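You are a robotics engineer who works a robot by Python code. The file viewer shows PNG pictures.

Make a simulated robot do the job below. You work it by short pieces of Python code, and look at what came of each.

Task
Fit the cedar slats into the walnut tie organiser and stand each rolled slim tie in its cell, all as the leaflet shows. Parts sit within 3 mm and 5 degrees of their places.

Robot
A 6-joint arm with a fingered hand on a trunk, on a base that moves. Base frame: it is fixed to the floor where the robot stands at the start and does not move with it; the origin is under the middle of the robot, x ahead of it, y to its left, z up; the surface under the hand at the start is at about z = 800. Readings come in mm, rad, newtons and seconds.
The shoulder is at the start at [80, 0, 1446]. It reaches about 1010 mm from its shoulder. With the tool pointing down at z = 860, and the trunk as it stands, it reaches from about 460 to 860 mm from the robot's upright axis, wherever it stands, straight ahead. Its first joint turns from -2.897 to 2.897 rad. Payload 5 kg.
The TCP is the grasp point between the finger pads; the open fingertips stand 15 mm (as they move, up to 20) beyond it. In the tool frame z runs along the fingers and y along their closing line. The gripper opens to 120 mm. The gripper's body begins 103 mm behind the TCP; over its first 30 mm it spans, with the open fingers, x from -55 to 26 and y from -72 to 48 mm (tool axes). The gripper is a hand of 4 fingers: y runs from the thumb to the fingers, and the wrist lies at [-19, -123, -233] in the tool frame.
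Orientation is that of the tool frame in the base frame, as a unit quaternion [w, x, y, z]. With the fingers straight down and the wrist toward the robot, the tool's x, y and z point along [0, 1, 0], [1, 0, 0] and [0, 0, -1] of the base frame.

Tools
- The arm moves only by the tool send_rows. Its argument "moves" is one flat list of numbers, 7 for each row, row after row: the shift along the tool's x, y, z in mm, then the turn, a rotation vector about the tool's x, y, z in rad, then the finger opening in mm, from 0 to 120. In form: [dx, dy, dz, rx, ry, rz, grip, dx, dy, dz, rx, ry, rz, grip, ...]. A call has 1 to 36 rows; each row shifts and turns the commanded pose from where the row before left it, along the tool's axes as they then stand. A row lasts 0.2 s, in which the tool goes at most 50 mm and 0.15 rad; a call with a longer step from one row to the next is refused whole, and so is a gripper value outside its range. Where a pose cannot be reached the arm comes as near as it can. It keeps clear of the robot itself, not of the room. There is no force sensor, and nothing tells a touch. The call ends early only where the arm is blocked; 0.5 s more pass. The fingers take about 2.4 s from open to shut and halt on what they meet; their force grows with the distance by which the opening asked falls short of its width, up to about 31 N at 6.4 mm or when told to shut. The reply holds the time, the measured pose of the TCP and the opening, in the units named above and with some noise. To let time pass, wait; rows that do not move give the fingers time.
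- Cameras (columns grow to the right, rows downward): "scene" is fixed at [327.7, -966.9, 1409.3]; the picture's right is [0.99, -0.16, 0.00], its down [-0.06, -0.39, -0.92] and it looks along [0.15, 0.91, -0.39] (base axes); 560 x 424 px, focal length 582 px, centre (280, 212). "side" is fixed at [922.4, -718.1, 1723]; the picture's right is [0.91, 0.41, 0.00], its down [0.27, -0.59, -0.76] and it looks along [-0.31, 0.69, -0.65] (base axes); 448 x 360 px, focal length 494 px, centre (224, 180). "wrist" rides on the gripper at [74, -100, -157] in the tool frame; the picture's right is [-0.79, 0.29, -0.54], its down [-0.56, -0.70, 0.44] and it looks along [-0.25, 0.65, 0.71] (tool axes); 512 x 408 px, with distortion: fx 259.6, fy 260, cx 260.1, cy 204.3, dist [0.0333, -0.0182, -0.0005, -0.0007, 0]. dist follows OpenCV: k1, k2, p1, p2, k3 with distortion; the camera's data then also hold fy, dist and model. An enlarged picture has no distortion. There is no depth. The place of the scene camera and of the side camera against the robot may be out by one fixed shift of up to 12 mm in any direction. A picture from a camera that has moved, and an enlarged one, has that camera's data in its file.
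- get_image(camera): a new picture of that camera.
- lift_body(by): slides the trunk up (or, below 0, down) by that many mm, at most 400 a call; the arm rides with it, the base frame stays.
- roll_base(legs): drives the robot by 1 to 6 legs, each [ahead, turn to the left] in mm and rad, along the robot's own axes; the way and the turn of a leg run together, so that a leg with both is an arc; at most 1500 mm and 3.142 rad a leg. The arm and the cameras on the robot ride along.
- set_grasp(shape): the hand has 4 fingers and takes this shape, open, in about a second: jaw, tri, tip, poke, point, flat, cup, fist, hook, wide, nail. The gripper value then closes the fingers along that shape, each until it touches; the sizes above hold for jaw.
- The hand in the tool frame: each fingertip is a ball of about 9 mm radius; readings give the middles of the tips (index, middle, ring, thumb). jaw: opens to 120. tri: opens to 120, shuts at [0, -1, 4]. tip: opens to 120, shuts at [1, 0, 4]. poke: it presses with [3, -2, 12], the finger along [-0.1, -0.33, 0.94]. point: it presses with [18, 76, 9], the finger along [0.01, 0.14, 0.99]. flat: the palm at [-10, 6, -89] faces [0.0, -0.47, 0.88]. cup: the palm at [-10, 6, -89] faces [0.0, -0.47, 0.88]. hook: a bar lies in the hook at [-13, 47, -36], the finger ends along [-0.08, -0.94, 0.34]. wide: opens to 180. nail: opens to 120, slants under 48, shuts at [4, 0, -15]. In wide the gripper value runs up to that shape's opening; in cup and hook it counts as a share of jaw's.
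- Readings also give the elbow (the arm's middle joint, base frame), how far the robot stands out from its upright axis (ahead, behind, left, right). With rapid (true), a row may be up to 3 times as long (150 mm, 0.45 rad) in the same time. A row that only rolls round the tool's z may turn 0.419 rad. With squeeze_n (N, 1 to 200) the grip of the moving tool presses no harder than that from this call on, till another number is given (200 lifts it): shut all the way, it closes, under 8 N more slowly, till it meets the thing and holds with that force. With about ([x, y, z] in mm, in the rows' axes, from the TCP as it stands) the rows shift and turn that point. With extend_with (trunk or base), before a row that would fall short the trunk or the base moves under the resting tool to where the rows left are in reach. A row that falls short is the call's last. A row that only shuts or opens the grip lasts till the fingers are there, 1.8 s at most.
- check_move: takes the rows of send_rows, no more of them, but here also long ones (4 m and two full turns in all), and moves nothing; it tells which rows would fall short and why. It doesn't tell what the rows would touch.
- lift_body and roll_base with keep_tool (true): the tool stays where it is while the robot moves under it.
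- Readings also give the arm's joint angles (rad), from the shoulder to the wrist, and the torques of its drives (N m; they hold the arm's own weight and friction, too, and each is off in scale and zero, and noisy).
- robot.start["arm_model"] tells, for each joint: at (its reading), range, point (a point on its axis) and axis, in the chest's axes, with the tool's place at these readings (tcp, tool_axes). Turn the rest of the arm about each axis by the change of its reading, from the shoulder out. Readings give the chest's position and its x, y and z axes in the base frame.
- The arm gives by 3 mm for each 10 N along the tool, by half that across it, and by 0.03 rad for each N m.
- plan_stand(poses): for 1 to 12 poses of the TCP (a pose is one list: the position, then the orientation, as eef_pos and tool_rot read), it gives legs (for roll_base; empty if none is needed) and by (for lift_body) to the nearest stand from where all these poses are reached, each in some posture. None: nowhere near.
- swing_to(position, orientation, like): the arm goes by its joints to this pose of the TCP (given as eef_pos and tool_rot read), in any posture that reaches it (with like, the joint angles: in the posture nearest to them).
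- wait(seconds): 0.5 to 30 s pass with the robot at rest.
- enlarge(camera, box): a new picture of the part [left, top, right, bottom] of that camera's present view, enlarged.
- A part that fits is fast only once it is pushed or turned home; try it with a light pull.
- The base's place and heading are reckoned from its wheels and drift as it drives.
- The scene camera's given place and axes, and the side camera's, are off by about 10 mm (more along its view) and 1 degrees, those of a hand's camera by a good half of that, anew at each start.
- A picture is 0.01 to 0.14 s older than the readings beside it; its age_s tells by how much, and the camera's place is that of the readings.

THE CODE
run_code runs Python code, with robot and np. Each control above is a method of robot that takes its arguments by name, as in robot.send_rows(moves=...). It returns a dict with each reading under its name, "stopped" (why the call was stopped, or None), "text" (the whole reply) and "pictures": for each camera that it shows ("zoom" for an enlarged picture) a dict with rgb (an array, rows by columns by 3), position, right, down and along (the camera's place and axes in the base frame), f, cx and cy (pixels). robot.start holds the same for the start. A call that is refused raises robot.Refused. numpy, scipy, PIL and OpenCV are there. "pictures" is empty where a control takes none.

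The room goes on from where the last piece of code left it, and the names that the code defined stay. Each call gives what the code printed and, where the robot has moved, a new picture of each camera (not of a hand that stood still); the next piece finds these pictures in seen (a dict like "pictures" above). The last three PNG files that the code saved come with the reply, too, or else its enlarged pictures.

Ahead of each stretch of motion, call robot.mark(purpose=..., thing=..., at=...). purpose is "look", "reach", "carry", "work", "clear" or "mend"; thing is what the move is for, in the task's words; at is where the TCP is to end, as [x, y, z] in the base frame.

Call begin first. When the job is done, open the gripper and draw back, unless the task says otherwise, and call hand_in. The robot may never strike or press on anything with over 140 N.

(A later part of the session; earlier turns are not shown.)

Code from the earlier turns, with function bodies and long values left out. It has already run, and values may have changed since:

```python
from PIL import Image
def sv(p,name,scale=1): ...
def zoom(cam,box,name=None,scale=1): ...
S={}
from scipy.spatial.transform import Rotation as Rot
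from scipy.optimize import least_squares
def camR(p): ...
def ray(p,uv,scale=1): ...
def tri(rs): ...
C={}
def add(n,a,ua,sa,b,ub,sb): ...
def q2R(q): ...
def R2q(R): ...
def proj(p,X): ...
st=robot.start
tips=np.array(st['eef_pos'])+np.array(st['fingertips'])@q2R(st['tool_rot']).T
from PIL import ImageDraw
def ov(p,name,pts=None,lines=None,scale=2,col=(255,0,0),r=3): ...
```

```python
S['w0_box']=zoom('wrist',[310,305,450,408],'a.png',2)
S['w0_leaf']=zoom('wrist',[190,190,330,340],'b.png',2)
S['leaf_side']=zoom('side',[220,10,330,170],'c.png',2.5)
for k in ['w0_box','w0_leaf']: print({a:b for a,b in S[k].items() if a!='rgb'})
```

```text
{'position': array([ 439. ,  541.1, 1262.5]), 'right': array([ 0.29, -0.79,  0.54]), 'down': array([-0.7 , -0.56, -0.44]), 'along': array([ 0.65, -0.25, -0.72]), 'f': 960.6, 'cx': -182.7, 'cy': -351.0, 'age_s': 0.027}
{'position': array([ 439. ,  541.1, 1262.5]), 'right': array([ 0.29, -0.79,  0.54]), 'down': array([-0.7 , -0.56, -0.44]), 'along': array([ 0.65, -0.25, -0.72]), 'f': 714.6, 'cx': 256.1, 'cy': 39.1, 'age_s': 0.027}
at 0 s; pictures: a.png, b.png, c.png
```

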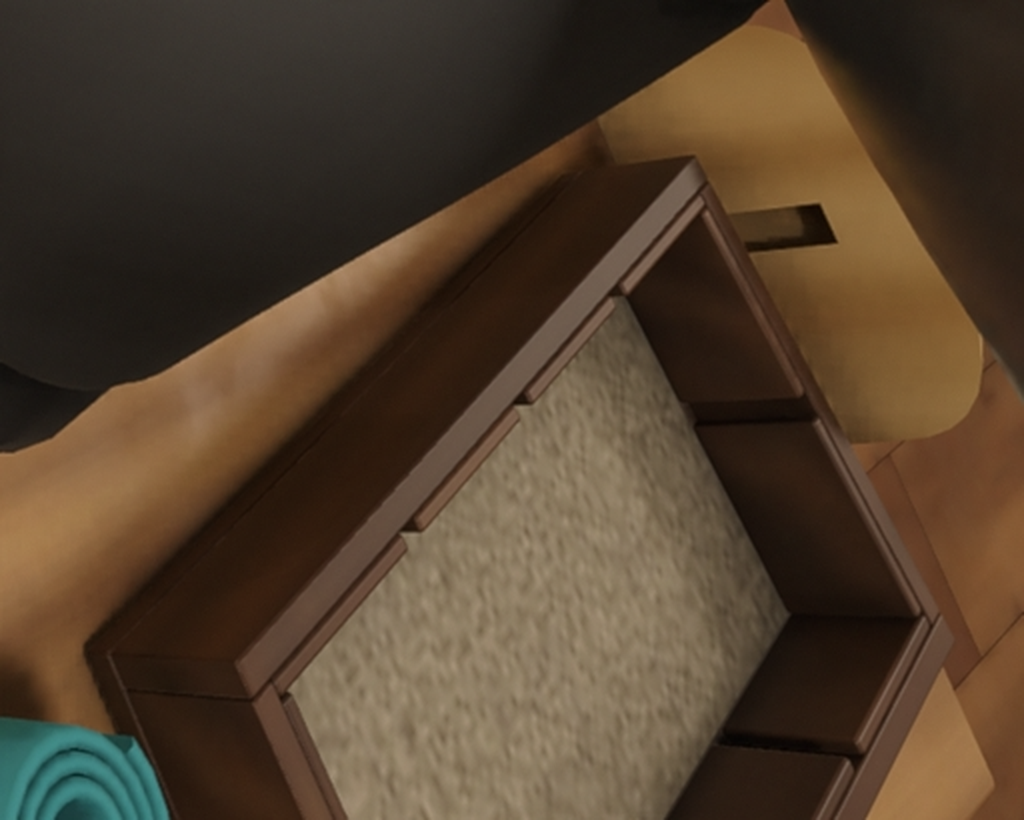

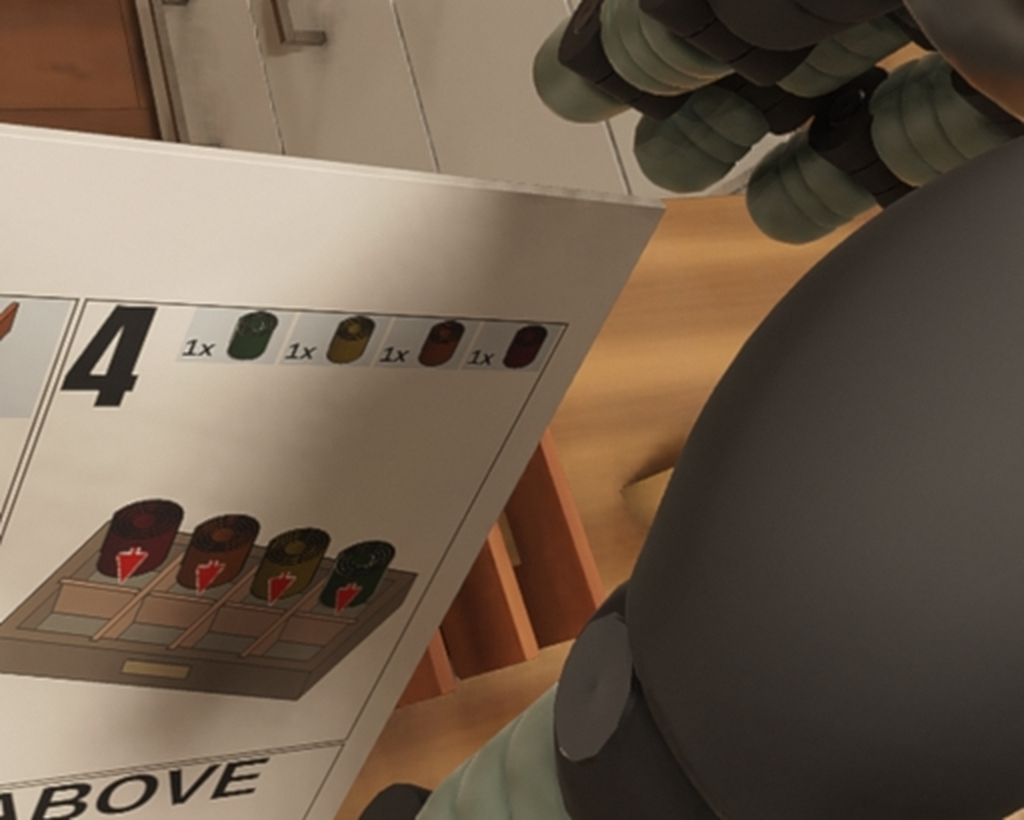

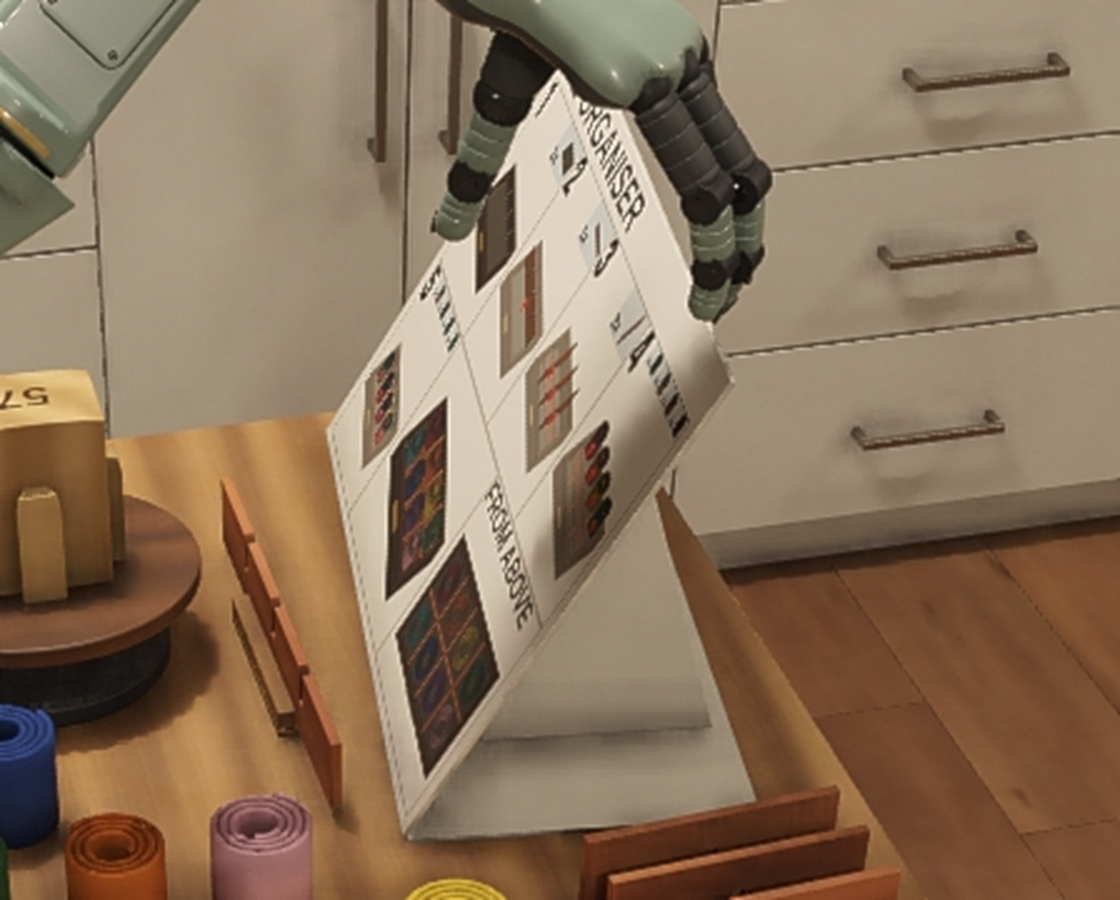

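```python
S['turn_scene']=zoom('scene',[60,140,200,250],'a.png',2)
S['turn_side']=zoom('side',[130,65,240,150],'b.png',2)
S['right_scene']=zoom('scene',[320,185,560,420],'c.png',2)
```

```text
at 0 s; pictures: a.png, b.png, c.png
```

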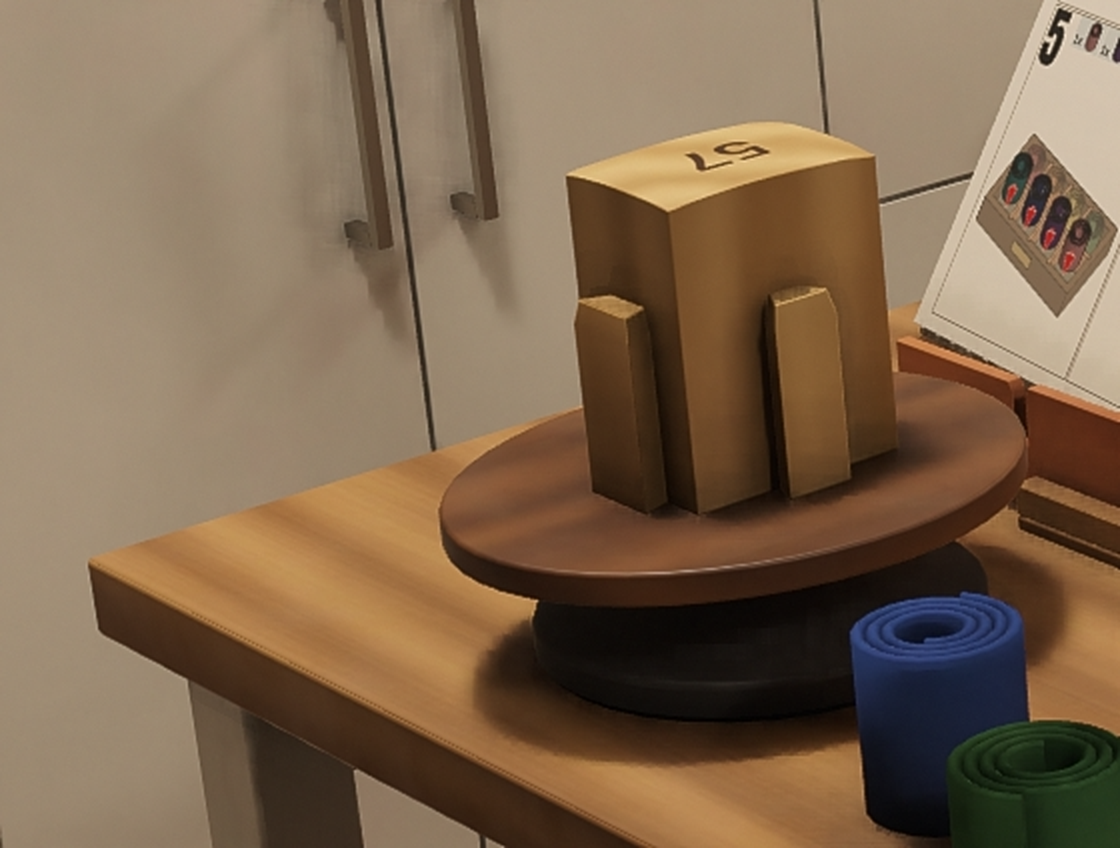

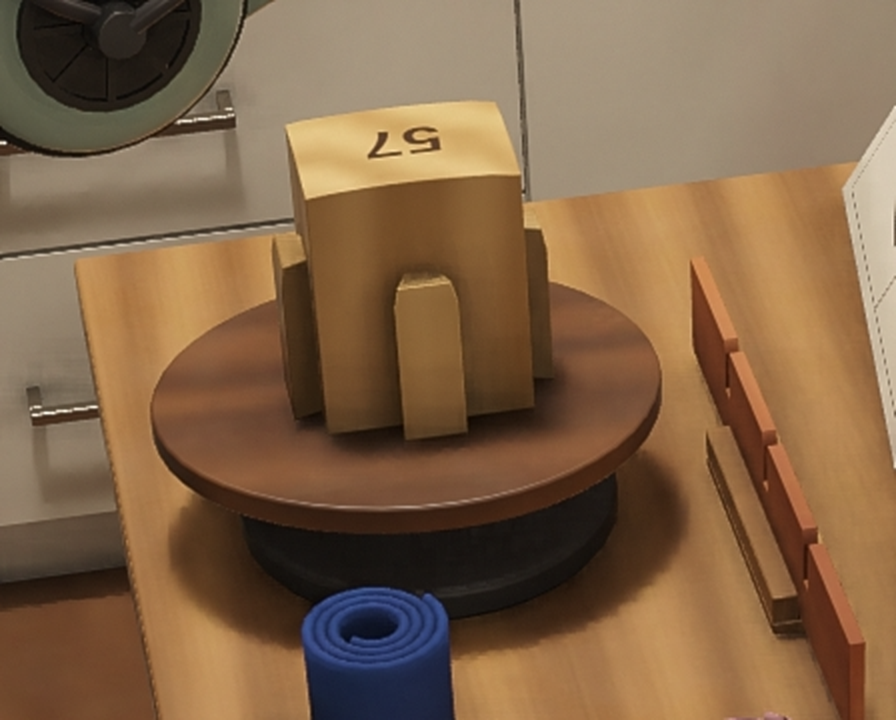

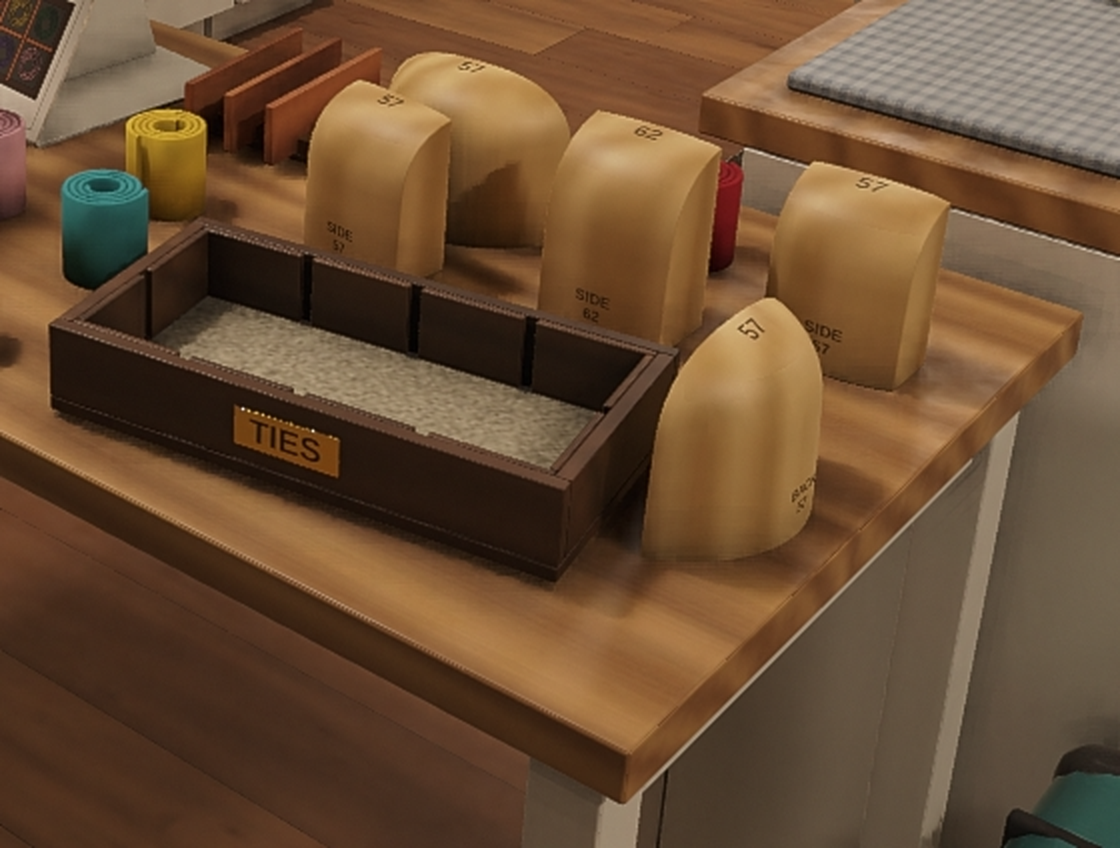

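```python
def kind(k):
    p=S[k]; 
    if np.linalg.norm(np.array(p['position'])-[327.7,-966.9,1409.3])<1: return 'scene'
    if np.linalg.norm(np.array(p['position'])-[922.4,-718.1,1723])<1: return 'side'
    return 'wrist'
OBS=[]  # (image, landmark, uv, sigma px in image px)
def ob(img,name,uv,scale=2,sig=1.0): OBS.append((img,name,np.array(uv,float)/scale,sig))
for n,(a,ua,b,ub) in C.items():
    sg=1.2 if n[0]=='b' and n!='blue' else 1.0
    OBS.append((a,n,ua,sg)); OBS.append((b,n,ub,sg))
FIX={}
for i,n in enumerate(['idx0','mid0','ring0','th0']): FIX[n]=tips[i]
ob('hand0_scene','th0',(428,738),2,1.5); ob('hand0_scene','ring0',(851,735),2,1.5)
ob('hand0_side','th0',(279,444),2,1.5); ob('hand0_side','ring0',(683,573),2,1.5)
ob('w0_leaf','idx0',(583,72),2,2); ob('w0_leaf','mid0',(685,142),2,2); ob('w0_leaf','ring0',(798,192),2,2)
ob('w0_box','bBL',(236,662),2,1.5); ob('w0_box','bBR',(693,156),2,1.5); ob('w0_box','bFR',(953,640),2,1.5)
ob('w0_box','bflFR',(790,615)); 
ob('w0_leaf','B00',(538,656)); ob('w0_leaf','B01',(527,660)); ob('w0_leaf','A00',(455,689)); ob('w0_leaf','A01',(443,693))
ob('w0_leaf','lfTR',(663,209),2,1.5); ob('leaf_side','lfTR',(731,378),2.5,1.5)
S['leaf_scene']=zoom('scene',[170,85,310,230]); ob('leaf_scene','lfTR',(466,86),1,1.5)
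ob('leaf_scene','lfTL',(201,15),1,1); ob('leaf_side','lfTL',(557,71),2.5,1);ob('hand0_side','lfTL',(442,204),2,1);ob('hand0_scene','lfTL',(214,664),2,1)
ob('leaf_side','lfBL',(327,430),2.5); ob('turn_scene','lfBL',(915,322)); ob('long_scene','lfBL',(133,145)); ob('turn_side','lfBL',(843,189))
ob('leaf_side','lfBR',(403,833),2.5); ob('ties_scene','lfBR',(522,371),2)
for n,a,b in [('h0',(567,177),(286,125)),('h1',(669,212),(305,199)),('h2',(875,157),(520,176)),('h1b',(698,514),(331,432)),('h2b',(899,448),(535,407)),('tFL',(89,562),(76,261))]:
    ob('turn_scene',n,a); ob('turn_side',n,b)
for n,a,b in [('tBR',(1083,315),(1119,727)),('p1a',(360,81),(428,59)),('p1b',(451,120),(454,164)),('p2a',(601,111),(593,233)),('p2b',(720,148),(658,356)),('p3a',(812,162),(781,414)),('p3b',(950,204),(860,558)),('p3c',(894,389),(737,712)),('t2',(703,96),(909,211))]:
    ob('right_scene',n,a,2,1.5 if n[0]=='t' else 1); ob('red_side',n,b,2.5,1.5 if n[0]=='t' else 1)
LEVEL=[(['A00','A01','A10','A11','B00','B01','B10','B11','C00','C01','C10','C11','L00','L10','L01','L11'],0.5),(['bFL','bBL','bBR','bFR'],0.5),(['blue','green','orange','pink','purple','teal','yellow'],1.0),(['tFL','tBR','p3c'],1.0),(['lfTL','lfTR'],1),(['lfBL','lfBR'],1),(['h1b','h2b'],.5)]
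PLUMB=[('h1','h1b',0.7),('h2','h2b',0.7),('bFR','bFRb',1.5),('B00','Bb',1.5)]
CAL={'scene':np.zeros(6),'side':np.zeros(6),'wrist':np.zeros(6)}
def corr(p,k,cal=None,extra=None):
    c=(cal or CAL)[k]; R=camR(p)
    U,_,Vt=np.linalg.svd(R); R=U@Vt
    if extra is not None: c=c+extra
    q=dict(p); q['position']=np.array(p['position'])+R@c[:3]; R2=R@Rot.from_rotvec(c[3:]/1000).as_matrix()
    q['right'],q['down'],q['along']=R2.T
    return q
def cam(k): return corr(S[k],kind(k),None,EX.get(gkey(k)))
EX={}
def gkey(k): return tuple(np.round(S[k]['position'],1)) if kind(k)=='wrist' else None
LM={}
def bundle(verbose=True):
    names=sorted({o[1] for o in OBS})
    cnt={n:len({(kind(o[0]),gkey(o[0])) for o in OBS if o[1]==n}) for n in names}
    names=[n for n in names if cnt[n]>=2 or n in FIX]
    obs=[o for o in OBS if o[1] in names]
    X0=[FIX[n] if n in FIX else tri([ray(cam(o[0]),o[2]) for o in obs if o[1]==n])[0] for n in names]
    gs=sorted({gkey(o[0]) for o in obs if kind(o[0])=='wrist'})
    idx={n:i for i,n in enumerate(names)}
    imgs=sorted({o[0] for o in obs}); kd={k:kind(k) for k in imgs}; gk={k:gkey(k) for k in imgs}
    by={k:(np.array([idx[o[1]] for o in obs if o[0]==k]),np.array([o[2] for o in obs if o[0]==k]),np.array([o[3] for o in obs if o[0]==k])) for k in imgs}
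    def un(x):
        cal={'scene':x[0:6],'side':x[6:12],'wrist':x[12:18]}
        ex={g:x[18+6*i:24+6*i] for i,g in enumerate(gs)}
        return cal,ex,x[18+6*len(gs):].reshape(-1,3)
    def res(x):
        cal,ex,X=un(x); r=[]
        for k in imgs:
            ii,uv,sg=by[k]
            r.append(((proj(corr(S[k],kd[k],cal,ex.get(gk[k])),X[ii])-uv)/sg[:,None]).ravel())
        r.append(cal['scene']/[12,12,18,15,15,15]); r.append(cal['side']/[12,12,18,15,15,15]); r.append(cal['wrist']/[4,4,6,8,8,8])
        for g in gs: r.append(ex[g]/[.4,.4,.4,1.5,1.5,1.5])
        for n in FIX:
            if n in idx: r.append((X[idx[n]]-FIX[n])/0.7)
        for L,s in LEVEL:
            z=np.array([X[idx[n],2] for n in L if n in idx]); 
            if len(z)>1: r.append((z-z.mean())/s)
        for a,b,s in PLUMB: r.append((X[idx[a],:2]-X[idx[b],:2])/s)
        return np.concatenate(r)
    x0=np.r_[CAL['scene'],CAL['side'],CAL['wrist'],np.zeros(6*len(gs)),np.ravel(X0)]
    s=least_squares(res,x0,loss='soft_l1',f_scale=1.5)
    cal,ex,X=un(s.x); CAL.update(cal); EX.update(ex)
    for n in names: LM[n]=X[idx[n]]
    cov=np.linalg.inv(s.jac.T@s.jac); sd=np.sqrt(np.diag(cov)); SD=un(sd)[2]
    print('cost',s.cost,len(s.fun)-len(s.x)); 
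    for k in CAL: print(k,CAL[k],un(sd)[0][k])
    for g in gs: print(g,ex[g])
    if verbose:
        for n in names: print(n,LM[n],SD[idx[n]])
    for o in obs:
        e=proj(cam(o[0]),LM[o[1]])[0]-o[2]
        if np.linalg.norm(e)>2*o[3]: print('  bad',o[0],o[1],e)
bundle()
```

```text
cost 71.76370116429229 131
scene [-2.51  5.04 -4.35  4.97  5.    7.93] [7.31 4.36 9.88 2.77 4.72 2.48]
side [  8.01  -3.56  13.29  -5.94 -15.71   1.77] [6.69 5.45 9.16 3.83 4.49 3.81]
wrist [-0.99 -7.24  2.22  6.54  5.82  8.57] [1.15 1.45 3.06 5.4  3.78 4.8 ]
(np.float64(439.0), np.float64(541.1), np.float64(1262.5)) [-0.01 -0.05  0.01  0.2   0.18  0.25]
A00 [600.55 340.98 851.87] [1.07 1.51 1.89]
A01 [597.36 344.47 852.08] [1.04 1.49 1.89]
A10 [704.02 432.24 852.06] [1.37 1.77 1.92]
A11 [700.79 435.67 852.3 ] [1.36 1.81 1.93]
B00 [623.31 315.95 852.09] [1.16 1.59 1.89]
B01 [619.74 319.51 852.24] [1.14 1.58 1.89]
B10 [726.29 407.1  852.08] [1.49 1.8  1.92]
B11 [723.17 410.82 852.2 ] [1.48 1.8  1.92]
Bb [624.04 316.72 809.23] [1.22 1.86 2.24]
C00 [646.24 290.28 852.19] [1.3  1.83 1.92]
C01 [642.26 294.25 852.26] [1.28 1.82 1.92]
C10 [748.97 381.87 852.06] [1.63 1.86 1.92]
C11 [745.85 385.68 852.2 ] [1.61 1.84 1.92]
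L00 [451.72 362.69 852.19] [1.22 1.86 1.92]
L01 [284.79 577.36 852.11] [2.11 3.08 1.92]
L10 [455.91 366.37 852.15] [1.2  1.85 1.92]
L11 [288.81 580.89 852.32] [2.1  3.1  1.93]
bBL [562.41 123.45 858.7 ] [1.86 2.62 2.06]
bBR [775.31 -75.4  858.72] [3.02 4.05 2.12]
bFL [455.3   10.4  858.93] [2.51 3.56 2.14]
bFR [ 669.04 -189.04  859.28] [3.26 4.65 2.21]
bFRb [ 668.99 -189.29  807.28] [3.29 4.7  2.69]
bflBL [562.89 104.43 815.8 ] [2.   3.48 2.71]
blue [296.74 292.24 862.33] [2.28 3.17 2.13]
green [324.85 193.85 862.65] [2.36 3.2  2.14]
h0 [189.19 433.76 965.89] [2.68 3.2  1.64]
h1 [222.81 390.2  966.12] [2.46 2.76 1.51]
h1b [222.84 390.42 864.81] [2.48 2.75 1.98]
h2 [285.93 437.44 965.38] [2.02 2.51 1.49]
h2b [286.06 437.53 864.77] [2.04 2.51 1.98]
idx0 [ 607.37  475.67 1100.08] [0.63 0.59 0.63]
lfBL [288.22 724.19 807.14] [2.41 4.46 2.39]
lfBR [490.9  365.22 806.24] [1.45 3.14 2.56]
lfTL [ 416.15  755.69 1068.27] [1.97 3.93 1.8 ]
lfTR [ 621.74  435.68 1067.43] [1.08 0.95 1.1 ]
mid0 [ 608.55  452.76 1099.56] [0.63 0.59 0.63]
orange [392.27 234.3  862.23] [1.93 2.97 2.13]
p1a [679.97 203.78 904.69] [1.86 3.56 2.49]
p1b [717.18 134.85 904.04] [2.18 3.64 2.43]
p2a [796.57 100.9  918.63] [2.6  3.83 2.36]
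p2b [843.98  40.22 917.  ] [3.   4.08 2.35]
p3a [901.74  41.29 903.4 ] [3.3  4.17 2.41]
p3b [949.65 -23.83 903.64] [3.74 4.49 2.39]
p3c [919.87 -45.64 801.75] [3.68 4.35 2.59]
pink [451.89 277.3  862.64] [1.59 2.84 2.12]
purple [407.55 105.12 862.53] [2.28 3.28 2.13]
ring0 [ 609.55  431.65 1104.7 ] [0.59 0.59 0.59]
t2 [930.34 242.36 859.7 ] [3.34 5.14 3.67]
tBR [1075.28   16.69  801.25] [4.55 4.74 2.65]
tFL [  3.07 543.87 801.2 ] [3.99 4.74 2.48]
teal [510.87 168.55 862.67] [1.78 2.96 2.12]
th0 [ 470.71  467.19 1102.34] [0.66 0.72 0.66]
yellow [566.71 254.12 862.38] [1.45 2.73 2.12]
  bad leaf_scene lfTL [1.01 5.68]
  bad leaf_side lfTL [-0.66 -8.93]
  bad hand0_side lfTL [ -0.61 -18.46]
  bad hand0_scene lfTL [0.85 7.39]
at 0 s; pictures: 030_zoom.png
```

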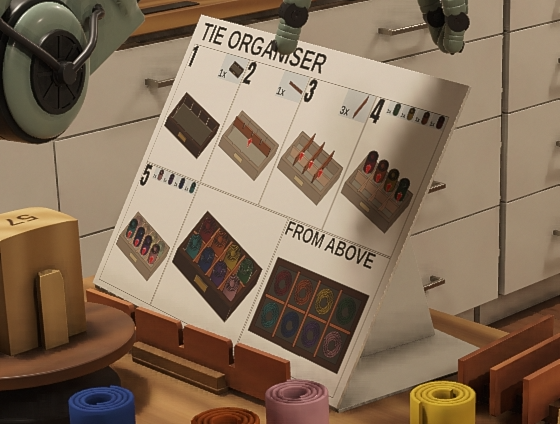

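```python
OBS[:]=[o for o in OBS if not (o[1]=='lfTL' and kind(o[0])=='side')]
bundle(False)
for n in ['L00','L10','L01','L11','A00','A10','B00','C00','C10','bFL','bBL','bBR','bFR','bflBL','tFL','tBR','lfTR','lfBR','lfBL','h0','h1','h2']: print(n,LM[n])
AM=robot.start['arm_model']
q0=np.array(AM['at']); PT=np.array(AM['point']); AX=np.array(AM['axis']); RG=np.array(AM['range'])
T0=np.array(AM['tcp']); R0=np.array(AM['tool_axes']).T
act=[0,1,3,4,5,6]
def rv(a,t):
    a=a/np.linalg.norm(a); K=np.array([[0,-a[2],a[1]],[a[2],0,-a[0]],[-a[1],a[0],0]]); return np.eye(3)+np.sin(t)*K+(1-np.cos(t))*K@K
def fk(q,chest):
    R=np.eye(3); t=np.zeros(3); pts=[]; axs=[]
    for i in act:
        pts.append(R@PT[i]+t); axs.append(R@AX[i])
        Ri=rv(AX[i],q[i]-q0[i]); t=t+R@(PT[i]-Ri@PT[i]); R=R@Ri
    return R@T0+t+chest,R@R0,np.array(pts)+chest,np.array(axs)
def ik(p,R,chest,qi=None):
    q=np.array(q0 if qi is None else qi,float)
    for it in range(80):
        pp,RR,pts,axs=fk(q,chest)
        e=np.r_[p-pp,300*Rot.from_matrix(R@RR.T).as_rotvec()]
        if np.linalg.norm(e)<0.05: break
        J=np.r_[np.cross(axs,pp-pts).T,300*axs.T]
        d=np.linalg.solve(J.T@J+25*np.eye(6),J.T@e); d*=min(1,0.3/np.abs(d).max())
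        q[act]+=d; q=np.clip(q,RG[:,0],RG[:,1])
    return q,np.linalg.norm(e),pts
def Ryaw(deg):
    a=np.radians(deg); y=np.array([np.cos(a),np.sin(a),0]); z=np.array([0,0,-1.]); return np.array([np.cross(y,z),y,z]).T
def onz(k,uv,z,scale=2):
    o,d=ray(cam(k),uv,scale); return o+d*(z-o[2])/d[2]
LM['red']=onz('red_side',(748,325),LM['teal'][2],2.5); print('red',LM['red'])
tests={'long':([390,445,840],38),'longbox':([640,-55,846],47),'A':([630,365,840],131),'C':([675,315,840],131),'sbox1':([545,-10,846],137),'sbox3':([645,-105,846],137),'red':(list(LM['red']),10)}
for n in ['green','purple','blue','orange']:
    for y in [-45,0,45,90,120]: tests[n+str(y)]=(list(LM[n]),y)
for dz in [0,-150,-300]:
    print('dz',dz)
    for n,(p,y) in tests.items():
        q,e,pts=ik(np.array(p,float),Ryaw(y),np.array([0.7,-0.3,1445.5+dz]))
        print('  ',n,round(e,1),q[act],'elb',pts[2].round(),'wr',pts[4].round())
```

```text
long 0.0 [-1.01  0.1   1.67 -0.22 -1.16  0.37] elb [ 123.   66. 1044.] wr [ 305.  354. 1073.]
   longbox 0.0 [ 0.31  0.34  1.36  0.58 -1.42 -1.14] elb [ 245.  -53. 1075.] wr [ 570. -158. 1079.]
   A 48.5 [-0.42  1.05  0.07  0.59 -1.37 -2.06] elb [ 397.  140. 1228.] wr [ 686.  267. 1096.]
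   C 69.1 [-0.33  1.07  0.06  0.55 -1.42 -2.12] elb [ 412.  113. 1235.] wr [ 712.  215. 1105.]
   sbox1 41.7 [ 0.14  0.51  1.09  0.41 -2.01 -2.41] elb [ 311.  -33. 1109.] wr [ 649.  -80. 1080.]
   sbox3 34.0 [ 0.26  1.02  0.14  0.28 -1.73 -2.69] elb [ 408.  -86. 1216.] wr [ 718. -167. 1095.]
   red 16.8 [-0.13  0.94  0.33  0.04 -0.63 -0.07] elb [ 455.   48. 1288.] wr [ 740.   85. 1103.]
   green-45 0.0 [-1.08 -0.18  2.03 -0.68 -1.97  1.63] elb [  65.  -30. 1038.] wr [ 224.  268. 1095.]
   green0 0.0 [-0.97 -0.41  2.21 -0.53 -1.42  0.95] elb [   9. -105. 1057.] wr [ 201.  175. 1095.]
   green45 0.0 [-0.5  -0.46  2.24  0.18 -1.16 -0.3 ] elb [ -47.  -71. 1064.] wr [ 251.   94. 1096.]
   green90 0.0 [-0.27 -0.25  2.1   0.62 -1.63 -1.2 ] elb [  18.  -18. 1042.] wr [ 344.   71. 1096.]
   green120 0.0 [-0.3  -0.1   1.95  0.68 -1.93 -1.57] elb [  80.   -1. 1037.] wr [ 403.   98. 1096.]
   purple-45 0.0 [-0.67 -0.22  2.06 -0.65 -1.72  1.31] elb [  42.  -31. 1040.] wr [ 306.  179. 1095.]
   purple0 0.0 [-0.4  -0.39  2.19 -0.25 -1.21  0.42] elb [ -28.  -47. 1054.] wr [ 284.   86. 1095.]
   purple45 0.0 [-0.02 -0.3   2.13  0.44 -1.35 -0.75] elb [  -4.   -2. 1046.] wr [ 334.    5. 1095.]
   purple90 0.0 [ 0.05 -0.07  1.93  0.67 -1.83 -1.43] elb [  90.   -1. 1037.] wr [ 427.  -18. 1095.]
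   purple120 31.5 [-0.02  0.07  1.77  0.65 -2.01 -1.81] elb [ 148.    1. 1042.] wr [ 486.    8. 1096.]
   blue-45 29.4 [-1.27  0.02  1.83 -0.66 -2.01  1.79] elb [  95.   44. 1039.] wr [ 195.  366. 1096.]
   blue0 0.0 [-1.24 -0.21  2.06 -0.61 -1.6   1.15] elb [  65.  -46. 1040.] wr [ 173.  273. 1095.]
   blue45 0.0 [-0.93 -0.34  2.16 -0.1  -1.18  0.16] elb [  21.  -80. 1049.] wr [ 223.  192. 1095.]
   blue90 0.0 [-0.63 -0.21  2.06  0.51 -1.45 -0.9 ] elb [  42.  -28. 1039.] wr [ 316.  170. 1095.]
   blue120 0.0 [-0.59 -0.05  1.91  0.66 -1.76 -1.35] elb [  94.    9. 1037.] wr [ 375.  196. 1095.]
   orange-45 0.0 [-0.97 -0.01  1.86 -0.68 -1.9   1.55] elb [ 101.   29. 1038.] wr [ 291.  308. 1095.]
   orange0 0.0 [-0.85 -0.22  2.07 -0.48 -1.41  0.83] elb [  47.  -39. 1040.] wr [ 269.  215. 1095.]
   orange45 0.0 [-0.51 -0.25  2.09  0.17 -1.22 -0.28] elb [  24.  -32. 1042.] wr [ 319.  134. 1095.]
   orange90 0.0 [-0.33 -0.07  1.92  0.61 -1.61 -1.14] elb [  92.    3. 1037.] wr [ 411.  112. 1095.]
   orange120 0.0 [-0.34  0.09  1.74  0.67 -1.89 -1.55] elb [ 151.   25. 1044.] wr [ 470.  138. 1095.]
dz -150
   long 0.0 [-1.01  0.21  1.99 -0.2  -1.58  0.28] elb [146. 102. 905.] wr [ 305.  354. 1073.]
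   longbox 0.0 [ 0.31  0.42  1.68  0.59 -1.76 -0.92] elb [273. -62. 940.] wr [ 570. -158. 1079.]
   A 0.0 [-0.42  1.01  0.56  0.62 -1.75 -1.81] elb [ 414.  147. 1111.] wr [ 725.  285. 1073.]
   C 15.5 [-0.33  1.21  0.14  0.58 -1.62 -2.01] elb [ 437.  121. 1136.] wr [ 756.  230. 1078.]
   sbox1 211.4 [ 0.17  0.6   1.47  0.62 -2.01 -2.12] elb [339. -45. 982.] wr [ 651.  -98. 1110.]
   sbox3 92.4 [ 0.26  0.93  0.75  0.37 -2.01 -2.5 ] elb [ 419.  -90. 1084.] wr [ 750. -177. 1085.]
   red 0.0 [-0.13  0.88  0.88  0.03 -1.12 -0.05] elb [ 417.   43. 1068.] wr [ 755.   87. 1096.]
   green-45 141.7 [-1.12  0.    2.37 -0.95 -2.01  1.2 ] elb [ 98.  36. 889.] wr [ 213.  273. 1107.]
   green0 1.7 [-0.97 -0.25  2.57 -0.55 -1.87  0.68] elb [ 46. -51. 891.] wr [ 202.  176. 1094.]
   green45 21.2 [-0.5  -0.3   2.57  0.17 -1.68 -0.21] elb [  8. -41. 895.] wr [ 258.   98. 1083.]
   green90 8.8 [-0.27 -0.09  2.43  0.7  -2.01 -0.88] elb [ 82.  -0. 887.] wr [ 344.   71. 1096.]
   green120 117.4 [-0.27  0.07  2.28  0.9  -2.01 -1.18] elb [147.  18. 893.] wr [ 406.   91. 1104.]
   purple-45 38.6 [-0.67 -0.05  2.39 -0.77 -2.01  0.97] elb [ 94.  10. 887.] wr [ 306.  179. 1096.]
   purple0 0.0 [-0.4  -0.22  2.55 -0.24 -1.72  0.29] elb [ 32. -21. 890.] wr [ 284.   86. 1095.]
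   purple45 0.0 [-0.02 -0.14  2.48  0.44 -1.82 -0.54] elb [ 63.  -1. 887.] wr [ 334.    5. 1095.]
   purple90 69.3 [ 0.06  0.08  2.24  0.82 -2.01 -1.09] elb [153.  -5. 893.] wr [ 427.  -20. 1099.]
   purple120 179.0 [ 0.02  0.24  2.09  0.95 -2.01 -1.39] elb [216.  -3. 910.] wr [ 489.   -8. 1115.]
   blue-45 180.2 [-1.32  0.19  2.16 -0.97 -2.01  1.36] elb [110. 111. 903.] wr [ 178.  372. 1114.]
   blue0 0.0 [-1.24 -0.05  2.39 -0.68 -2.    0.85] elb [ 86.  16. 887.] wr [ 173.  273. 1095.]
   blue45 0.0 [-0.93 -0.17  2.51 -0.09 -1.69  0.11] elb [ 61. -27. 888.] wr [ 223.  192. 1095.]
   blue90 0.0 [-0.63 -0.05  2.39  0.54 -1.88 -0.66] elb [ 96.  10. 887.] wr [ 316.  170. 1095.]
   blue120 41.3 [-0.59  0.1   2.22  0.78 -2.01 -1.02] elb [145.  42. 894.] wr [ 375.  195. 1096.]
   orange-45 97.5 [-0.99  0.15  2.17 -0.86 -2.01  1.18] elb [134.  81. 898.] wr [ 287.  311. 1101.]
   orange0 0.0 [-0.85 -0.06  2.4  -0.49 -1.84  0.6 ] elb [ 90.  11. 887.] wr [ 269.  215. 1095.]
   orange45 0.0 [-0.51 -0.09  2.43  0.16 -1.71 -0.2 ] elb [ 82.   1. 887.] wr [ 319.  134. 1095.]
   orange90 0.0 [-0.33  0.08  2.23  0.67 -1.98 -0.86] elb [150.  23. 893.] wr [ 411.  112. 1095.]
   orange120 85.8 [-0.33  0.23  2.05  0.84 -2.01 -1.22] elb [204.  42. 908.] wr [ 472.  135. 1100.]
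dz -300
   long 0.0 [-1.01  0.46  2.16 -0.22 -1.99  0.19] elb [196. 182. 798.] wr [ 305.  354. 1073.]
   longbox 17.0 [ 0.31  0.63  1.83  0.66 -2.01 -0.7 ] elb [338. -84. 839.] wr [ 570. -158. 1079.]
   A 17.2 [-0.42  1.07  0.88  0.71 -2.01 -1.56] elb [424. 151. 983.] wr [ 725.  285. 1073.]
   C 0.5 [-0.33  1.17  0.66  0.66 -2.01 -1.72] elb [ 450.  126. 1023.] wr [ 770.  235. 1073.]
   sbox1 316.9 [ 0.23  0.86  1.55  1.13 -2.01 -1.61] elb [406. -77. 910.] wr [ 655. -135. 1138.]
   sbox3 231.8 [ 0.28  1.09  0.98  0.54 -2.01 -2.28] elb [ 444. -106.  991.] wr [ 749. -195. 1118.]
   red 0.0 [-0.13  1.01  1.07  0.03 -1.44 -0.04] elb [443.  47. 962.] wr [ 755.   87. 1096.]
   green-45 214.2 [-1.17  0.44  2.51 -1.7  -2.01  0.32] elb [162. 191. 794.] wr [ 202.  286. 1120.]
   green0 150.2 [-1.01  0.26  2.57 -0.87 -2.01  0.13] elb [156. 119. 762.] wr [ 232.  240. 1073.]
   green45 115.0 [-0.5   0.18  2.57  0.23 -2.01 -0.05] elb [177.  52. 752.] wr [ 324.  132. 1050.]
   green90 173.3 [-0.2   0.37  2.57  1.18 -2.01 -0.22] elb [262.  37. 781.] wr [ 365.   58. 1106.]
   green120 208.7 [-0.22  0.47  2.42  1.53 -2.01 -0.42] elb [295.  47. 800.] wr [ 413.   74. 1120.]
   purple-45 183.3 [-0.74  0.4   2.57 -1.31 -2.01  0.27] elb [223. 130. 785.] wr [ 296.  196. 1113.]
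   purple0 112.9 [-0.41  0.24  2.57 -0.34 -2.01  0.08] elb [205.  54. 760.] wr [ 340.  113. 1069.]
   purple45 132.4 [ 0.01  0.32  2.57  0.66 -2.01 -0.15] elb [244.  -2. 771.] wr [ 369.   -2. 1089.]
   purple90 187.4 [ 0.11  0.47  2.4   1.32 -2.01 -0.45] elb [297. -24. 799.] wr [ 425.  -38. 1116.]
   purple120 243.0 [ 0.06  0.58  2.18  1.59 -2.01 -0.66] elb [336. -16. 826.] wr [ 497.  -25. 1128.]
   blue-45 239.7 [-1.36  0.54  2.25 -1.64 -2.01  0.6 ] elb [132. 238. 817.] wr [ 164.  386. 1124.]
   blue0 166.6 [-1.3   0.38  2.57 -1.09 -2.01  0.26] elb [131. 181. 783.] wr [ 159.  280. 1109.]
   blue45 105.3 [-0.94  0.28  2.57 -0.13 -2.01  0.03] elb [168. 119. 764.] wr [ 249.  230. 1078.]
   blue90 145.4 [-0.59  0.37  2.57  0.81 -2.01 -0.22] elb [233. 103. 781.] wr [ 322.  162. 1106.]
   blue120 171.5 [-0.54  0.46  2.39  1.19 -2.01 -0.46] elb [266. 111. 799.] wr [ 382.  181. 1113.]
   orange-45 198.2 [-1.04  0.5   2.31 -1.38 -2.01  0.55] elb [197. 197. 807.] wr [ 272.  322. 1116.]
   orange0 137.3 [-0.88  0.36  2.57 -0.72 -2.01  0.2 ] elb [195. 139. 779.] wr [ 265.  224. 1103.]
   orange45 109.7 [-0.51  0.33  2.57  0.23 -2.01 -0.07] elb [229.  82. 774.] wr [ 333.  140. 1094.]
   orange90 142.3 [-0.3   0.44  2.4   0.96 -2.01 -0.41] elb [280.  61. 794.] wr [ 411.  101. 1108.]
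   orange120 188.7 [-0.29  0.55  2.19  1.26 -2.01 -0.67] elb [316.  70. 819.] wr [ 478.  119. 1116.]
at 0 s; pictures: none, as the robot has not moved
```

```python
for n in ['L00','L10','L01','L11','A00','A10','B00','C00','C10','bFL','bBL','bBR','bFR','bflBL','tFL','tBR','lfTR','lfBR','lfBL','h0','h1','h2','red']: print(n,LM[n].round(1),end='; ')
def T(*a,scale=2):
    X,e=tri([ray(cam(a[i]),a[i+1][:2],a[i+1][2] if len(a[i+1])>2 else scale) for i in range(0,len(a),2)]); return X,np.array(e)
print(); print('p5',T('right_scene',(751,329),'red_side',(388,625,2.5)),'p4',T('right_scene',(471,67),'red_side',(570,90,2.5)),'tFR',onz('right_scene',(626,753),801))
def Rt(yaw,tilt=0,lean=0): return Ryaw(yaw)@Rot.from_rotvec([0,np.radians(tilt),0]).as_matrix()@Rot.from_rotvec([np.radians(lean),0,0]).as_matrix()
tests={'Anear':([625,362,840],131),'Afar':([676,410,840],131),'Cnear':([671,313,840],131),'Cfar':([722,360,840],131),'s1near':([543,-12,846],137),'s3near':([643,-105,846],137),'s3far':([689,-56,846],137)}
for dz in [0,-50]:
  for tl in [-15,-25]:
    print('dz',dz,'tilt',tl)
    for n,(p,y) in tests.items():
        q,e,pts=ik(np.array(p,float),Rt(y,tl),np.array([0.7,-0.3,1445.5+dz]),[0,.6,0,1.,.6,-1.4,-2])
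        print('  ',n,round(e,1),q[act],'elb',pts[2].round(),'wr',pts[4].round())
print(repr(robot.start['tool_rot']),repr(robot.start['eef_pos']))
```

```text
L00 [451.4 362.8 852.2]; L10 [455.6 366.4 852.2]; L01 [284.3 577.7 852.2]; L11 [288.4 581.2 852.4]; A00 [600.3 340.8 851.9]; A10 [703.8 431.7 852.1]; B00 [623.1 315.8 852.1]; C00 [646.  290.  852.2]; C10 [748.7 381.3 852.1]; bFL [455.   10.6 858.8]; bBL [562.2 123.3 858.7]; bBR [775.2 -75.6 858.6]; bFR [ 668.9 -189.1  859.2]; bflBL [562.6 104.5 815.7]; tFL [  2.2 544.6 801.3]; tBR [1074.8   15.9  801.3]; lfTR [ 621.8  435.6 1067.1]; lfBR [490.6 364.9 806.5]; lfBL [287.8 724.1 807.5]; h0 [188.6 434.6 965.9]; h1 [222.3 390.9 966.2]; h2 [285.5 438.  965.4]; red [873.2 127.6 862.5]; 
p5 (array([ 779.8 , -137.81,  904.13]), array([0.09, 0.09])) p4 (array([754.56, 209.45, 905.99]), array([0.01, 0.01])) tFR [ 657.41 -302.54  801.  ]
dz 0 tilt -15
   Anear 0.0 [-0.39  0.81  0.5   0.71 -1.37 -2.15] elb [ 379.  121. 1194.] wr [ 674.  242. 1070.]
   Afar 44.7 [-0.43  0.85  0.49  0.67 -1.34 -2.09] elb [ 410.  149. 1255.] wr [ 684.  273. 1091.]
   Cnear 15.9 [-0.29  0.86  0.43  0.68 -1.41 -2.23] elb [ 429.  105. 1258.] wr [ 707.  189. 1078.]
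   Cfar 71.2 [-0.34  0.91  0.4   0.64 -1.39 -2.17] elb [ 432.  122. 1277.] wr [ 710.  219. 1102.]
   s1near 27.5 [ 0.24  0.41  1.24  0.57 -2.01 -2.54] elb [ 272.  -47. 1087.] wr [ 605. -127. 1077.]
   s3near 17.6 [ 0.34  0.93  0.3   0.45 -1.75 -2.86] elb [ 434. -124. 1281.] wr [ 703. -219. 1091.]
   s3far 34.1 [ 0.25  1.06  0.03  0.47 -1.6  -2.84] elb [ 419.  -86. 1232.] wr [ 721. -163. 1092.]
dz 0 tilt -25
   Anear 0.0 [-0.37  0.63  0.81  0.77 -1.37 -2.2 ] elb [ 334.   97. 1140.] wr [ 645.  216. 1059.]
   Afar 23.6 [-0.41  1.03  0.03  0.85 -1.07 -2.45] elb [ 395.  135. 1221.] wr [ 677.  256. 1071.]
   Cnear 0.0 [-0.27  0.78  0.53  0.79 -1.34 -2.37] elb [ 383.   83. 1183.] wr [ 691.  167. 1059.]
   Cfar 44.5 [-0.31  0.88  0.4   0.75 -1.27 -2.33] elb [ 429.  113. 1264.] wr [ 704.  202. 1081.]
   s1near 12.3 [ 0.3   0.36  1.29  0.69 -2.01 -2.65] elb [ 251.  -54. 1078.] wr [ 578. -155. 1065.]
   s3near 0.0 [ 0.39  0.89  0.32  0.56 -1.73 -2.99] elb [ 396. -131. 1221.] wr [ 678. -248. 1065.]
   s3far 24.8 [ 0.3   1.02  0.08  0.59 -1.59 -2.98] elb [ 405. -100. 1217.] wr [ 703. -193. 1077.]
dz -50 tilt -15
   Anear 0.0 [-0.39  0.74  0.79  0.69 -1.54 -2.01] elb [ 361.  114. 1121.] wr [ 674.  242. 1070.]
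   Afar 28.9 [-0.42  1.12  0.03  0.71 -1.22 -2.22] elb [ 410.  148. 1203.] wr [ 701.  279. 1082.]
   Cnear 0.0 [-0.29  0.89  0.5   0.69 -1.49 -2.18] elb [ 407.   98. 1170.] wr [ 720.  193. 1070.]
   Cfar 49.9 [-0.34  0.97  0.4   0.65 -1.43 -2.14] elb [ 441.  125. 1248.] wr [ 727.  225. 1090.]
   s1near 78.1 [ 0.24  0.42  1.39  0.63 -2.01 -2.44] elb [ 275.  -48. 1039.] wr [ 605. -129. 1080.]
   s3near 0.0 [ 0.34  0.83  0.63  0.49 -1.97 -2.74] elb [ 389. -109. 1150.] wr [ 705. -219. 1076.]
   s3far 11.9 [ 0.25  1.12  0.03  0.48 -1.65 -2.82] elb [ 430.  -89. 1203.] wr [ 740. -168. 1081.]
dz -50 tilt -25
   Anear 0.0 [-0.37  0.6   1.01  0.75 -1.49 -2.08] elb [ 326.   94. 1082.] wr [ 645.  216. 1059.]
   Afar 0.0 [-0.41  0.95  0.35  0.8  -1.23 -2.28] elb [ 405.  139. 1189.] wr [ 696.  264. 1059.]
   Cnear 0.0 [-0.27  0.71  0.82  0.76 -1.5  -2.21] elb [ 365.   78. 1112.] wr [ 691.  167. 1059.]
   Cfar 20.2 [-0.31  0.9   0.47  0.76 -1.34 -2.28] elb [ 433.  114. 1223.] wr [ 723.  208. 1068.]
   s1near 57.8 [ 0.3   0.36  1.43  0.74 -2.01 -2.54] elb [ 254.  -55. 1029.] wr [ 578. -157. 1067.]
   s3near 0.0 [ 0.39  0.77  0.73  0.61 -1.97 -2.83] elb [ 367. -119. 1129.] wr [ 678. -248. 1065.]
   s3far 0.0 [ 0.3   0.97  0.33  0.61 -1.75 -2.87] elb [ 421. -106. 1196.] wr [ 724. -199. 1065.]
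[0.0, 0.707, 0.707, 0.0] [539.9, 467.2, 1104.4]
at 0 s; pictures: none, as the robot has not moved
```

```python
def margin(p,R,chest,qi=[0,.6,0,1.,.6,-1.4,-2]):
    global RG
    keep=RG.copy(); RG=RG*1.0; RG[5]=[-2.6,2.6]; RG[6]=[-3.6,3.6]
    q,e,pts=ik(np.array(p,float),R,chest,qi); RG=keep
    return q,e,pts
tests={'Anear':([625,362,842],131),'Bnear':([648,337,842],131),'Cnear':([671,313,842],131),'s1near':([543,-12,848],137),'s1far':([589,37,848],137),'s2near':([593,-58,848],137),'s3near':([643,-105,848],137)}
for base in [(0,0),(60,-80),(110,-100)]:
 for tl in [-15,-25,-35]:
  for dz in [30,0,-40]:
    out=[]
    for n,(p,y) in tests.items():
        q,e,pts=margin(p,Rt(y,tl),np.array([0.7+base[0],-0.3+base[1],1445.5+dz]))
        out.append('%s %s'%(n,'X' if e>1 else '%.2f/%.2f/%.2f'%(q[3],q[5],q[6])))
    print(base,tl,dz,' | '.join(out))
```

```text
(0, 0) -15 30 Anear X | Bnear X | Cnear X | s1near 1.15/-2.00/-2.59 | s1far 0.96/-1.88/-2.54 | s2near 0.80/-1.90/-2.72 | s3near X
(0, 0) -15 0 Anear 0.52/-1.38/-2.15 | Bnear X | Cnear X | s1near 1.25/-2.08/-2.54 | s1far 1.07/-1.97/-2.49 | s2near 0.93/-2.00/-2.66 | s3near X
(0, 0) -15 -40 Anear 0.76/-1.52/-2.03 | Bnear 0.64/-1.50/-2.10 | Cnear 0.42/-1.45/-2.21 | s1near 1.36/-2.18/-2.46 | s1far 1.20/-2.06/-2.41 | s2near 1.07/-2.11/-2.59 | s3near 0.58/-1.93/-2.76
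(0, 0) -25 30 Anear 0.65/-1.28/-2.29 | Bnear 0.49/-1.26/-2.38 | Cnear X | s1near 1.20/-1.97/-2.70 | s1far 1.04/-1.86/-2.65 | s2near 0.86/-1.89/-2.83 | s3near X
(0, 0) -25 0 Anear 0.82/-1.37/-2.19 | Bnear 0.71/-1.37/-2.27 | Cnear 0.55/-1.35/-2.36 | s1near 1.30/-2.04/-2.64 | s1far 1.15/-1.93/-2.59 | s2near 0.99/-1.98/-2.76 | s3near 0.36/-1.76/-2.98
(0, 0) -25 -40 Anear 0.99/-1.47/-2.10 | Bnear 0.90/-1.48/-2.16 | Cnear 0.79/-1.48/-2.23 | s1near 1.41/-2.13/-2.56 | s1far 1.27/-2.02/-2.50 | s2near 1.13/-2.08/-2.68 | s3near 0.69/-1.95/-2.85
(0, 0) -35 30 Anear 0.83/-1.23/-2.40 | Bnear 0.73/-1.25/-2.47 | Cnear 0.57/-1.24/-2.56 | s1near 1.20/-1.94/-2.83 | s1far 1.07/-1.82/-2.78 | s2near 0.87/-1.88/-2.96 | s3near X
(0, 0) -35 0 Anear 0.97/-1.31/-2.31 | Bnear 0.89/-1.32/-2.37 | Cnear 0.77/-1.33/-2.45 | s1near 1.30/-2.00/-2.76 | s1far 1.18/-1.89/-2.71 | s2near 1.00/-1.95/-2.88 | s3near 0.40/-1.77/-3.10
(0, 0) -35 -40 Anear 1.12/-1.39/-2.21 | Bnear 1.05/-1.41/-2.27 | Cnear 0.95/-1.42/-2.33 | s1near 1.42/-2.08/-2.67 | s1far 1.30/-1.97/-2.61 | s2near 1.14/-2.05/-2.78 | s3near 0.71/-1.93/-2.96
(60, -80) -15 30 Anear 0.51/-1.24/-2.06 | Bnear 0.35/-1.22/-2.16 | Cnear X | s1near 1.45/-2.01/-2.41 | s1far 1.28/-1.90/-2.35 | s2near 1.23/-1.99/-2.52 | s3near 0.92/-1.93/-2.65
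(60, -80) -15 0 Anear 0.72/-1.36/-1.96 | Bnear 0.64/-1.36/-2.03 | Cnear 0.52/-1.35/-2.10 | s1near 1.53/-2.08/-2.35 | s1far 1.37/-1.97/-2.29 | s2near 1.32/-2.07/-2.47 | s3near 1.04/-2.01/-2.59
(60, -80) -15 -40 Anear 0.90/-1.47/-1.87 | Bnear 0.84/-1.48/-1.92 | Cnear 0.76/-1.49/-1.99 | s1near 1.63/-2.16/-2.27 | s1far 1.48/-2.06/-2.21 | s2near 1.43/-2.16/-2.39 | s3near 1.17/-2.12/-2.52
(60, -80) -25 30 Anear 0.82/-1.22/-2.11 | Bnear 0.76/-1.24/-2.17 | Cnear 0.66/-1.25/-2.24 | s1near 1.49/-1.95/-2.53 | s1far 1.35/-1.85/-2.47 | s2near 1.28/-1.96/-2.64 | s3near 0.99/-1.91/-2.76
(60, -80) -25 0 Anear 0.95/-1.30/-2.03 | Bnear 0.90/-1.32/-2.09 | Cnear 0.83/-1.34/-2.15 | s1near 1.58/-2.02/-2.47 | s1far 1.44/-1.91/-2.41 | s2near 1.37/-2.02/-2.57 | s3near 1.10/-1.99/-2.69
(60, -80) -25 -40 Anear 1.10/-1.40/-1.94 | Bnear 1.05/-1.42/-2.00 | Cnear 0.99/-1.44/-2.05 | s1near 1.68/-2.10/-2.38 | s1far 1.55/-1.99/-2.32 | s2near 1.48/-2.11/-2.49 | s3near 1.23/-2.08/-2.61
(60, -80) -35 30 Anear 0.97/-1.14/-2.23 | Bnear 0.92/-1.17/-2.29 | Cnear 0.85/-1.19/-2.35 | s1near 1.50/-1.91/-2.68 | s1far 1.38/-1.79/-2.61 | s2near 1.29/-1.92/-2.77 | s3near 1.00/-1.88/-2.88
(60, -80) -35 0 Anear 1.09/-1.21/-2.15 | Bnear 1.04/-1.24/-2.21 | Cnear 0.98/-1.26/-2.26 | s1near 1.59/-1.96/-2.61 | s1far 1.47/-1.85/-2.54 | s2near 1.38/-1.98/-2.70 | s3near 1.12/-1.95/-2.81
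(60, -80) -35 -40 Anear 1.22/-1.29/-2.06 | Bnear 1.18/-1.33/-2.11 | Cnear 1.13/-1.35/-2.17 | s1near 1.70/-2.04/-2.51 | s1far 1.58/-1.93/-2.45 | s2near 1.50/-2.06/-2.60 | s3near 1.25/-2.04/-2.72
(110, -100) -15 30 Anear 0.81/-1.31/-1.91 | Bnear 0.77/-1.33/-1.97 | Cnear 0.71/-1.34/-2.03 | s1near 1.61/-2.01/-2.35 | s1far 1.47/-1.92/-2.28 | s2near 1.44/-2.03/-2.46 | s3near 1.20/-2.01/-2.57
(110, -100) -15 0 Anear 0.95/-1.39/-1.84 | Bnear 0.91/-1.41/-1.89 | Cnear 0.86/-1.43/-1.95 | s1near 1.70/-2.08/-2.29 | s1far 1.55/-1.99/-2.22 | s2near 1.52/-2.11/-2.40 | s3near 1.30/-2.09/-2.52
(110, -100) -15 -40 Anear 1.09/-1.49/-1.76 | Bnear 1.06/-1.51/-1.81 | Cnear 1.01/-1.53/-1.86 | s1near 1.80/-2.17/-2.21 | s1far 1.65/-2.08/-2.14 | s2near 1.62/-2.20/-2.32 | s3near 1.41/-2.18/-2.44
(110, -100) -25 30 Anear 1.01/-1.23/-1.99 | Bnear 0.98/-1.26/-2.05 | Cnear 0.94/-1.29/-2.10 | s1near 1.65/-1.96/-2.49 | s1far 1.53/-1.85/-2.41 | s2near 1.48/-1.99/-2.58 | s3near 1.25/-1.98/-2.69
(110, -100) -25 0 Anear 1.13/-1.30/-1.92 | Bnear 1.10/-1.34/-1.98 | Cnear 1.06/-1.36/-2.03 | s1near 1.74/-2.02/-2.43 | s1far 1.61/-1.92/-2.34 | s2near 1.56/-2.05/-2.52 | s3near 1.34/-2.05/-2.62
(110, -100) -25 -40 Anear 1.25/-1.39/-1.84 | Bnear 1.23/-1.43/-1.90 | Cnear 1.19/-1.45/-1.95 | s1near 1.84/-2.10/-2.33 | s1far 1.72/-2.00/-2.26 | s2near 1.67/-2.14/-2.43 | s3near 1.45/-2.14/-2.54
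(110, -100) -35 30 Anear 1.13/-1.12/-2.12 | Bnear 1.10/-1.16/-2.18 | Cnear 1.06/-1.19/-2.23 | s1near 1.65/-1.91/-2.65 | s1far 1.55/-1.79/-2.56 | s2near 1.48/-1.94/-2.73 | s3near 1.25/-1.95/-2.82
(110, -100) -35 0 Anear 1.24/-1.19/-2.05 | Bnear 1.21/-1.23/-2.10 | Cnear 1.17/-1.26/-2.16 | s1near 1.74/-1.96/-2.58 | s1far 1.64/-1.85/-2.49 | s2near 1.57/-2.00/-2.65 | s3near 1.35/-2.01/-2.75
(110, -100) -35 -40 Anear 1.36/-1.27/-1.96 | Bnear 1.34/-1.31/-2.01 | Cnear 1.30/-1.34/-2.07 | s1near 1.85/-2.04/-2.48 | s1far 1.74/-1.92/-2.40 | s2near 1.68/-2.08/-2.56 | s3near 1.47/-2.09/-2.65
at 0 s; pictures: none, as the robot has not moved
```

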